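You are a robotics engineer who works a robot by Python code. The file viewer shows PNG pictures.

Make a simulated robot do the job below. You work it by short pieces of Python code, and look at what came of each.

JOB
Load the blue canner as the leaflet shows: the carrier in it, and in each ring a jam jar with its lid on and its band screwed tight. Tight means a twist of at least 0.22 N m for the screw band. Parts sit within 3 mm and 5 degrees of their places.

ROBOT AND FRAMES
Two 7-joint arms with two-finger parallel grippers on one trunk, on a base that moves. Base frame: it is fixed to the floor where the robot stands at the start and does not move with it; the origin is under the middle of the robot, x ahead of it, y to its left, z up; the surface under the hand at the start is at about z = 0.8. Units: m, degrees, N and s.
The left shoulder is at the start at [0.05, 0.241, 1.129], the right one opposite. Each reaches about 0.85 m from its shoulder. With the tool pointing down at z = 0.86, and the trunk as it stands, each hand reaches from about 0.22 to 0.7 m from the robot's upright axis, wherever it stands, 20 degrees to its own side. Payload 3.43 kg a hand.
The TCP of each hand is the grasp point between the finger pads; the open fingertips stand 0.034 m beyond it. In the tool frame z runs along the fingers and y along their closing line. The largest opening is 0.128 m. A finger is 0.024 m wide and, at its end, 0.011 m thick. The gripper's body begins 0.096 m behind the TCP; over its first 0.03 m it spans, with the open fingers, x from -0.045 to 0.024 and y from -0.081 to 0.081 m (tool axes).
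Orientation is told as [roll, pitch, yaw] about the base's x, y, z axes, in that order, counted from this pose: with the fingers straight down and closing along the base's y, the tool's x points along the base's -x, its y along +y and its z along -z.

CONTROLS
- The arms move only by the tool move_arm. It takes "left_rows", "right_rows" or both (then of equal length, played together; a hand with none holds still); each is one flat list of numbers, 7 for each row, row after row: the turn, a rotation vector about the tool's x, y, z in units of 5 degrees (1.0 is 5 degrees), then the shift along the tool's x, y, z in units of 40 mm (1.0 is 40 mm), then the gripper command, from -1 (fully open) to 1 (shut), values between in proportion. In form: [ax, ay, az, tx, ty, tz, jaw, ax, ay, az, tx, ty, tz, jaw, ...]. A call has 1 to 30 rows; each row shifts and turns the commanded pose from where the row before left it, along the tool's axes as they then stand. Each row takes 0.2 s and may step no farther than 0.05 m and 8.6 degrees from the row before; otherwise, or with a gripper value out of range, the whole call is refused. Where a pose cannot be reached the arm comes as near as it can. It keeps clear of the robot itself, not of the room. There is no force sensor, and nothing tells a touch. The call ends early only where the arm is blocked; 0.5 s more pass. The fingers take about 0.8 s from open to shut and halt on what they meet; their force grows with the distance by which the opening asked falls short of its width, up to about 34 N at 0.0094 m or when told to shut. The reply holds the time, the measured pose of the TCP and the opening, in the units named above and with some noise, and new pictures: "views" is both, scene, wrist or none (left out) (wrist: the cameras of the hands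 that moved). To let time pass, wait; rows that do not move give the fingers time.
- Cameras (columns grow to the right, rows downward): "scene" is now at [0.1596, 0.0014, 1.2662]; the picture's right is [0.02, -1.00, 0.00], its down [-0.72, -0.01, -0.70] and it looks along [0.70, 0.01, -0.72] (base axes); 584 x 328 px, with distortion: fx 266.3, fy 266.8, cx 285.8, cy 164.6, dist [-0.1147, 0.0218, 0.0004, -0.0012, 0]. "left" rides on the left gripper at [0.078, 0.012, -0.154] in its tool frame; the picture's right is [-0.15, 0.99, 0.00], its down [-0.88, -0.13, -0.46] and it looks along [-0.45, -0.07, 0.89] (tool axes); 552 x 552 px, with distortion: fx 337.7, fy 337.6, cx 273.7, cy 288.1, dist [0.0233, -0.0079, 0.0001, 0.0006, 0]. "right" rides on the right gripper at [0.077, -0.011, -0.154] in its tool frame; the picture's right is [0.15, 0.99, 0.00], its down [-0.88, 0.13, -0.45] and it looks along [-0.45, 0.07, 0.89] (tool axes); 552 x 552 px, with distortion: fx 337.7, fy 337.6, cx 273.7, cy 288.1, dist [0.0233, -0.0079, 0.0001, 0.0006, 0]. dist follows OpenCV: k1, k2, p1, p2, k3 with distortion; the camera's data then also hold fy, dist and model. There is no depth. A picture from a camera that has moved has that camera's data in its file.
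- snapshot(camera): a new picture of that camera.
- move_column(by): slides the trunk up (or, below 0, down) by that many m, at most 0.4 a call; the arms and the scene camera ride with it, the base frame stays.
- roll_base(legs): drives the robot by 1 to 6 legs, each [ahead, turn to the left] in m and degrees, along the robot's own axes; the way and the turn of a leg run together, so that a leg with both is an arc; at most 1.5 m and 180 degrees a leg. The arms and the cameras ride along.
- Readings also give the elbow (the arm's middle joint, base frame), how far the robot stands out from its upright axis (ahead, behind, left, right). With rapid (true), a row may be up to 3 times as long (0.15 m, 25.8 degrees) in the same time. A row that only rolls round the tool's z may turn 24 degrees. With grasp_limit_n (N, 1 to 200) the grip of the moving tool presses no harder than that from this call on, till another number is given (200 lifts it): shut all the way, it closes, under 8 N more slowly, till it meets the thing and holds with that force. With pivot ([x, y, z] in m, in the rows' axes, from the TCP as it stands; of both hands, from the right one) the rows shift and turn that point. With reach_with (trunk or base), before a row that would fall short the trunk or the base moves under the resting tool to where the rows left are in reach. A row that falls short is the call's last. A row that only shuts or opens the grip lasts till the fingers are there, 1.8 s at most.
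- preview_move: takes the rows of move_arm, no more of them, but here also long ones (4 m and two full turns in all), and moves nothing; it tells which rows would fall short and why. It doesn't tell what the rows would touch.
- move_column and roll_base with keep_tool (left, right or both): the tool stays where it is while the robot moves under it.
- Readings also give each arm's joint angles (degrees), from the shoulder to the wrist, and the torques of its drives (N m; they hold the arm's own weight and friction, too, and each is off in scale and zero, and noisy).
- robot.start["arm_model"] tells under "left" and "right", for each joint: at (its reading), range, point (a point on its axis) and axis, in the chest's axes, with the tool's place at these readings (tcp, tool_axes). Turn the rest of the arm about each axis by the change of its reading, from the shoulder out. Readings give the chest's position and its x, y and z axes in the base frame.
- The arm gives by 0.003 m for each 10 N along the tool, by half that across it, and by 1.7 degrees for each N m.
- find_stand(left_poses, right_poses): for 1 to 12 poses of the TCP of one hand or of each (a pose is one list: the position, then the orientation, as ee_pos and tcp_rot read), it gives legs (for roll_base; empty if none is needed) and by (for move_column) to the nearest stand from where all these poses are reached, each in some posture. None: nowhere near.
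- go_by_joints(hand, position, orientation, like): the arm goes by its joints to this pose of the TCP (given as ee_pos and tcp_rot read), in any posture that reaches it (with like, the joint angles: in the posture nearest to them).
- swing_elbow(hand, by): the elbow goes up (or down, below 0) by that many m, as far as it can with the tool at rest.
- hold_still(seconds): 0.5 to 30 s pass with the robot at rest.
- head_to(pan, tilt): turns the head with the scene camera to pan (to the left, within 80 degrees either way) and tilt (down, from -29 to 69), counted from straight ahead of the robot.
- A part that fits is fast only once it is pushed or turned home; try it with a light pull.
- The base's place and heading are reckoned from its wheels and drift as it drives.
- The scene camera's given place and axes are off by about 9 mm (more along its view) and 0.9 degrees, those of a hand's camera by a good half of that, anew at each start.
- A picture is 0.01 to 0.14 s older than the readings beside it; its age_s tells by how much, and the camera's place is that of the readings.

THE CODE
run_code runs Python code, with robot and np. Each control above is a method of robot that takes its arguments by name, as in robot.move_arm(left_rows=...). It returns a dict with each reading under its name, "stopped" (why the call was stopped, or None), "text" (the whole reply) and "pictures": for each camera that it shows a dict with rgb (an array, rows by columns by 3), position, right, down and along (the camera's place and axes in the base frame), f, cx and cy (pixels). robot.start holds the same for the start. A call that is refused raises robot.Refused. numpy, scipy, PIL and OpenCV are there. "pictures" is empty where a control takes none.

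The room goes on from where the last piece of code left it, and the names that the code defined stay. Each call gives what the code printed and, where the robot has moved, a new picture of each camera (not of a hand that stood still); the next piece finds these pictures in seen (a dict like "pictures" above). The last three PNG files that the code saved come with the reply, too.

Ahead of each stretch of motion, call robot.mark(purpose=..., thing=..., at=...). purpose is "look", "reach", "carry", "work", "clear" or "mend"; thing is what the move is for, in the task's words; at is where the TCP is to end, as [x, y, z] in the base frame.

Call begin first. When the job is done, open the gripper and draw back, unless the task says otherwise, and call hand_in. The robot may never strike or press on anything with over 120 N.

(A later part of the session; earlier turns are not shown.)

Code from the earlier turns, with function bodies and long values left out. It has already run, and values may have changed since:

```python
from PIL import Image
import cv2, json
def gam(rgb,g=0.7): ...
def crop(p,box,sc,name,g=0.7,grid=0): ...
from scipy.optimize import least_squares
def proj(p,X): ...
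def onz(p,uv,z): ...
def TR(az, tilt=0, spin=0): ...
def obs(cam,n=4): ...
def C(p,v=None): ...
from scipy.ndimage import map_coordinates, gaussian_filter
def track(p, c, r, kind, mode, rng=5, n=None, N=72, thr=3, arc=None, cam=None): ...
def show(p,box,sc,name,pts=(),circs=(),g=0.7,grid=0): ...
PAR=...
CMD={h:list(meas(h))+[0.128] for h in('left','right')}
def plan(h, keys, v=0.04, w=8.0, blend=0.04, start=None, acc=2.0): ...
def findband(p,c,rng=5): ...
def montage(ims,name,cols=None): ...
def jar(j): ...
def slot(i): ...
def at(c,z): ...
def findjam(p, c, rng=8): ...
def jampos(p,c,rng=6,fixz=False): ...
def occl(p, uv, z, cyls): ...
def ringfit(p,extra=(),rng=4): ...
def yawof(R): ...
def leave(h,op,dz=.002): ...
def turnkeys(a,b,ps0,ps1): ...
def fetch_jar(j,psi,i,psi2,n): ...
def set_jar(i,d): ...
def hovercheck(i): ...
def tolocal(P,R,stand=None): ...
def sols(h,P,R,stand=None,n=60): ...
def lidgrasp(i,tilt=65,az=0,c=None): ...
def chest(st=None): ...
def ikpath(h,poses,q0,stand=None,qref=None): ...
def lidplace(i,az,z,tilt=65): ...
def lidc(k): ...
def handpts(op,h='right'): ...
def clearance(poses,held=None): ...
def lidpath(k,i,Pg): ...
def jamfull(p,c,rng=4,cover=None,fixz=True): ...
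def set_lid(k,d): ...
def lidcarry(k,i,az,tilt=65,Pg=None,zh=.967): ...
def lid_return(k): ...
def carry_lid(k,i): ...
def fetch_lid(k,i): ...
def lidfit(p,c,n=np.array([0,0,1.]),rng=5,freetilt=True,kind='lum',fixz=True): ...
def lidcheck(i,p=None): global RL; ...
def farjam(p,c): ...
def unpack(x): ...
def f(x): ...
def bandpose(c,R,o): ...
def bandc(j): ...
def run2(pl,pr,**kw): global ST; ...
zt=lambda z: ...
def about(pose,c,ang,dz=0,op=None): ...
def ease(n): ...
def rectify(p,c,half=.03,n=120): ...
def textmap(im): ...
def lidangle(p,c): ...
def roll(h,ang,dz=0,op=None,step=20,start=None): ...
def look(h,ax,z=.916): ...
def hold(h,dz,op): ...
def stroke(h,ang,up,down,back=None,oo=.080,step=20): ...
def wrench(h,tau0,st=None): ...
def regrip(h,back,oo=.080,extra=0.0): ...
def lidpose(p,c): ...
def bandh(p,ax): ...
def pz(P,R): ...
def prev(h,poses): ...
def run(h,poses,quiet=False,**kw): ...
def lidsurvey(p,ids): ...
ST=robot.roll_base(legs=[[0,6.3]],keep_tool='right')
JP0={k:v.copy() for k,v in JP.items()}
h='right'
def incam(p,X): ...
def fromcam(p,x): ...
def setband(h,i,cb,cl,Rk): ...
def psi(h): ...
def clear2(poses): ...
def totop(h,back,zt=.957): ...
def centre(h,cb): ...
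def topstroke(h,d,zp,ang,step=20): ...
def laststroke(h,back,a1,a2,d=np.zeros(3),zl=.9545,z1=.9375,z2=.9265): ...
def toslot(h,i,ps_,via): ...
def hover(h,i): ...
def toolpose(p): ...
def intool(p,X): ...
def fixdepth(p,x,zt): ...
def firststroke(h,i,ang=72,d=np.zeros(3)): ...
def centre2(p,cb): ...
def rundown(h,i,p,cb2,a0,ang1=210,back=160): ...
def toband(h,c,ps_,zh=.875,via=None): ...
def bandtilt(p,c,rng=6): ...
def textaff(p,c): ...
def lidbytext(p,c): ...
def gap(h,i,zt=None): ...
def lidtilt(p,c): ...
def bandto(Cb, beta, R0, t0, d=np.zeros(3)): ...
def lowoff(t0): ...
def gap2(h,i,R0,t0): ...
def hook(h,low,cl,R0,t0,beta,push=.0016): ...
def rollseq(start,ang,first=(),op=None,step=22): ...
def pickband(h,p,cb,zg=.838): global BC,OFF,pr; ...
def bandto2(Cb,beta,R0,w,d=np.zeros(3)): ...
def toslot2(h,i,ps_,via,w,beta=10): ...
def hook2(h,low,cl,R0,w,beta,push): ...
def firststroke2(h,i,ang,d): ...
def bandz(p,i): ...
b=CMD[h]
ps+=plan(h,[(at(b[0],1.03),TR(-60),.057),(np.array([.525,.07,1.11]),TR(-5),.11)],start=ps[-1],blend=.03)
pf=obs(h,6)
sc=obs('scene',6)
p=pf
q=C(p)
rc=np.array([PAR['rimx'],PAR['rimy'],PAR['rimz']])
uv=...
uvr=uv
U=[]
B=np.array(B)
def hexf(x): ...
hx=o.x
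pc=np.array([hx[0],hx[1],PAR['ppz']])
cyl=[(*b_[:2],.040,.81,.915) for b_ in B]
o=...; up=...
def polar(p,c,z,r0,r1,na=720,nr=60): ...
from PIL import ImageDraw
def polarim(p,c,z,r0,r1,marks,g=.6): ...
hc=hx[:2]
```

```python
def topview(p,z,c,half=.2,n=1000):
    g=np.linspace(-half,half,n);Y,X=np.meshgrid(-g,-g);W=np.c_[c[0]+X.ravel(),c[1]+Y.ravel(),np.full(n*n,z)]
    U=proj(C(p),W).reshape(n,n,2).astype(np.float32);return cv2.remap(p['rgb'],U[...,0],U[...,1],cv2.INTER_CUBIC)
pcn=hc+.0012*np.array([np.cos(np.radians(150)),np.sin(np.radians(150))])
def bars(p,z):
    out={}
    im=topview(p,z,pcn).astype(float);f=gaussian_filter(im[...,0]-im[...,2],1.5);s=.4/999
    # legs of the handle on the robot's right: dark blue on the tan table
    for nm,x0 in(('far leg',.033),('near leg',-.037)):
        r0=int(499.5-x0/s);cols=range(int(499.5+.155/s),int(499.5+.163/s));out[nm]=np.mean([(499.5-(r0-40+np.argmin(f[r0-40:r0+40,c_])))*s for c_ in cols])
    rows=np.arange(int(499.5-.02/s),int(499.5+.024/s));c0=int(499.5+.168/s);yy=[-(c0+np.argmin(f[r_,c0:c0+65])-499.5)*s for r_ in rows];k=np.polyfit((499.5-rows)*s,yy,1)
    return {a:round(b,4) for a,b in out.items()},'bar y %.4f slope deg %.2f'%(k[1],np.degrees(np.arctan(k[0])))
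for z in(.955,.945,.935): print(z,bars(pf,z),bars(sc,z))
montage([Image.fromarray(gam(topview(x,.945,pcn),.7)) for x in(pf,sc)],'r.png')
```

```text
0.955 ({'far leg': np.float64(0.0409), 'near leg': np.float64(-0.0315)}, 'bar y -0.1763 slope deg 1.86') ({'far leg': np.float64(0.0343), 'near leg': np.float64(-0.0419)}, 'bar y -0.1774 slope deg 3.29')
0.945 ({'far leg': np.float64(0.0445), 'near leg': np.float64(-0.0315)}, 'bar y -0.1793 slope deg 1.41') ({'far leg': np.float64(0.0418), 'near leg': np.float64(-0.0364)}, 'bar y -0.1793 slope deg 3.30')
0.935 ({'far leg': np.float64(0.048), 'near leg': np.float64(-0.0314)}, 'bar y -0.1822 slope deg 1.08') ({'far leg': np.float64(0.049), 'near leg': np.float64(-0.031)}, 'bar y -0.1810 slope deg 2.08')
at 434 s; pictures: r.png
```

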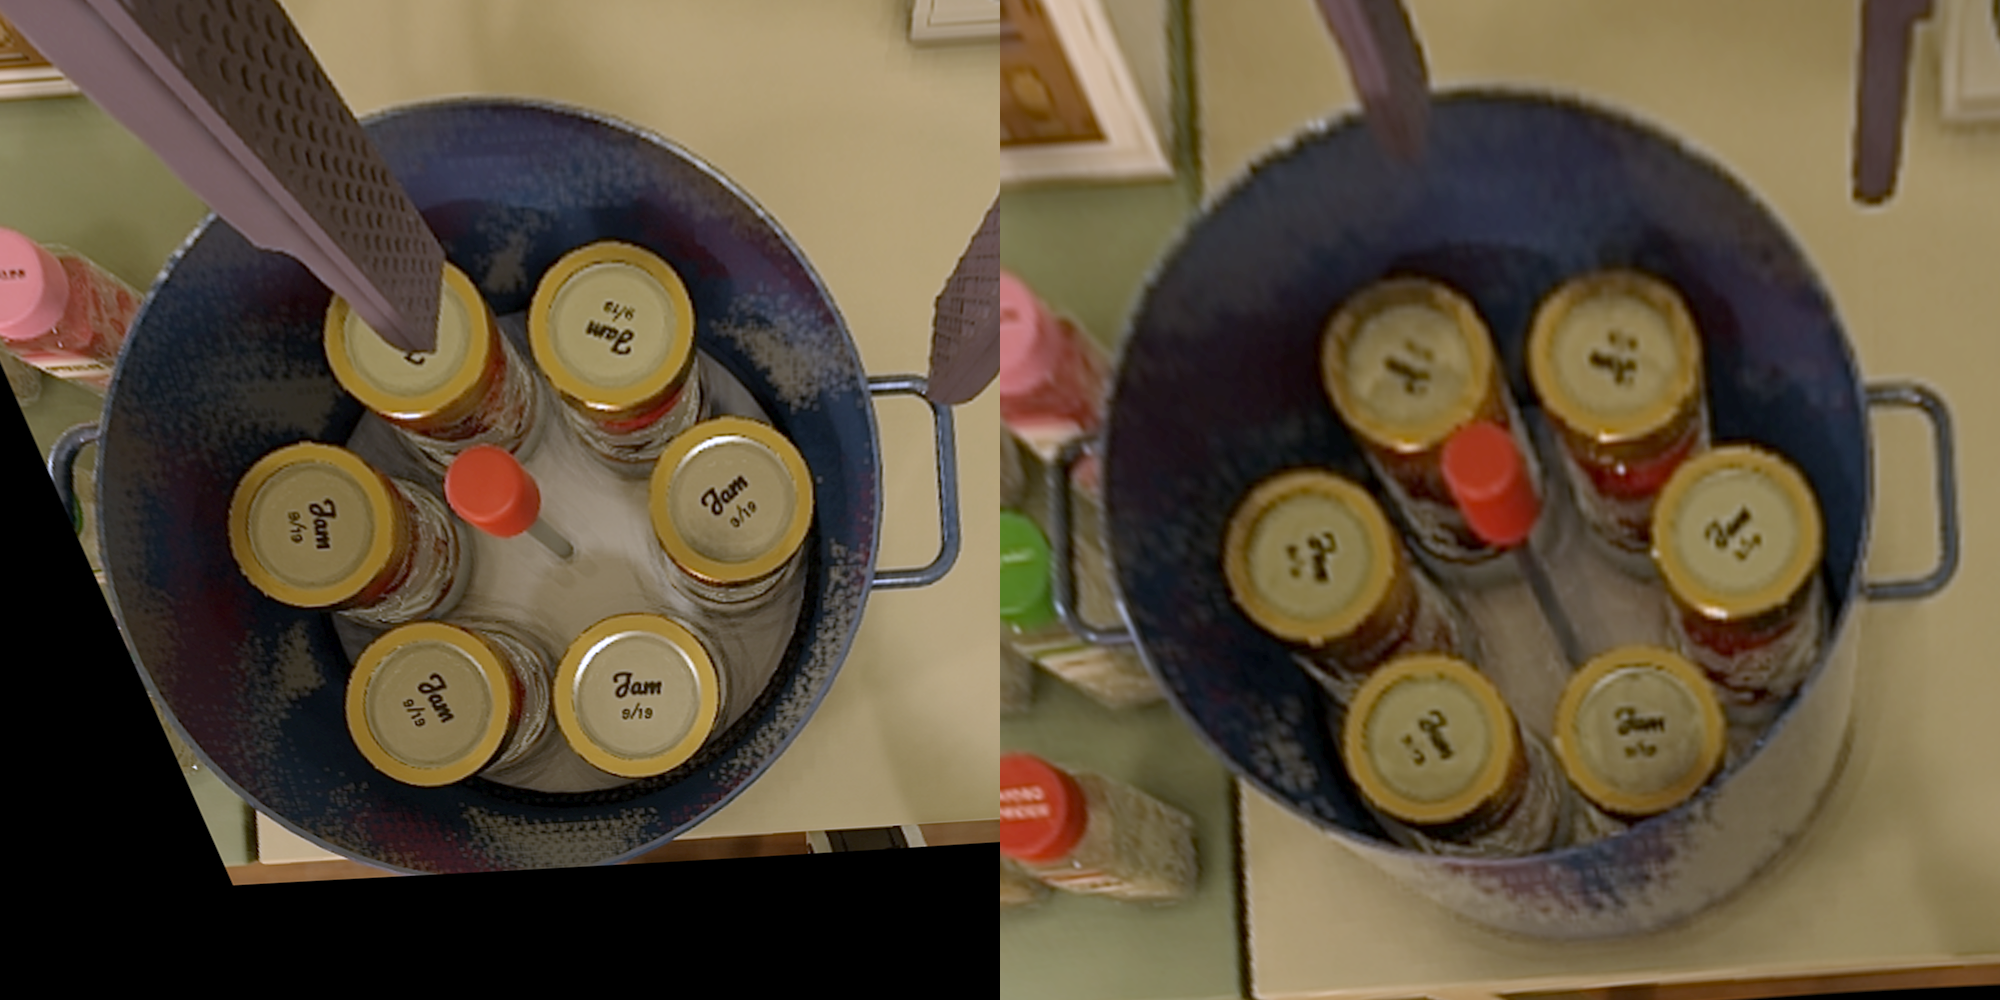

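```python
pk=np.array([.48,-.22,1.08]);ps=plan(h,[(pk,TR(-5),.11)]);prev(h,ps)
robot.mark(purpose='clear',thing='canner',at=pk.tolist())
run(h,ps);sc=obs('scene',4);crop(sc,(0,0,584,328),2.4,'s.png')
print(ST['left_opening'],ST['right_opening'],ST['left_ee_pos'])
```

```text
10 rows: every row is in reach
right t=436.0 pos [ 0.4793 -0.2203  1.0789] rot [0.1, -0.5, -5.4] open 0.1104 | err mm [-0.7 -0.3 -1.1] deg [ 0.1 -0.5 -0.4] | q [103, 80, -74, 135, 112, -108, 80] tq [5.31, -3.96, 4.14, -1.41, -0.02, -0.06, -0.04]
0.0999 0.1104 [0.3723, 0.5296, 1.0814]
at 436 s; pictures: scene, right, s.png
```

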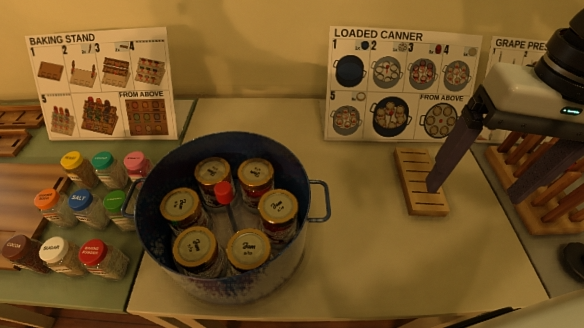

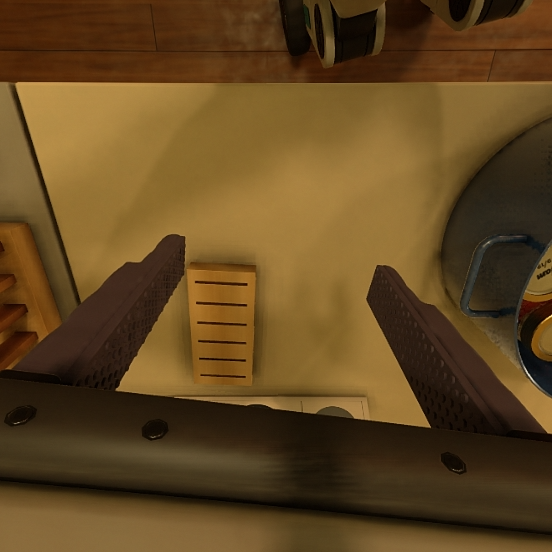

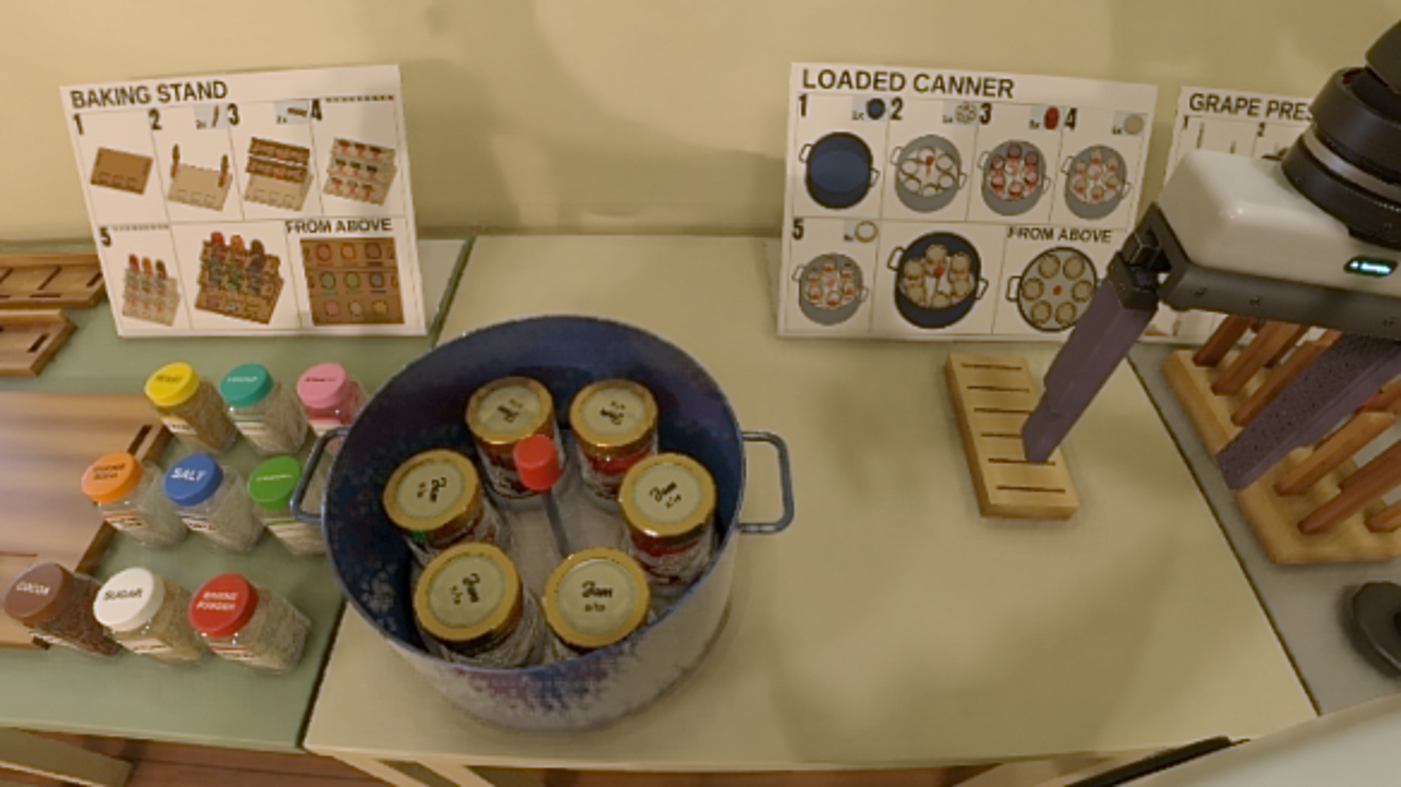

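Request:
hand_in()

```text
Handed in.
```

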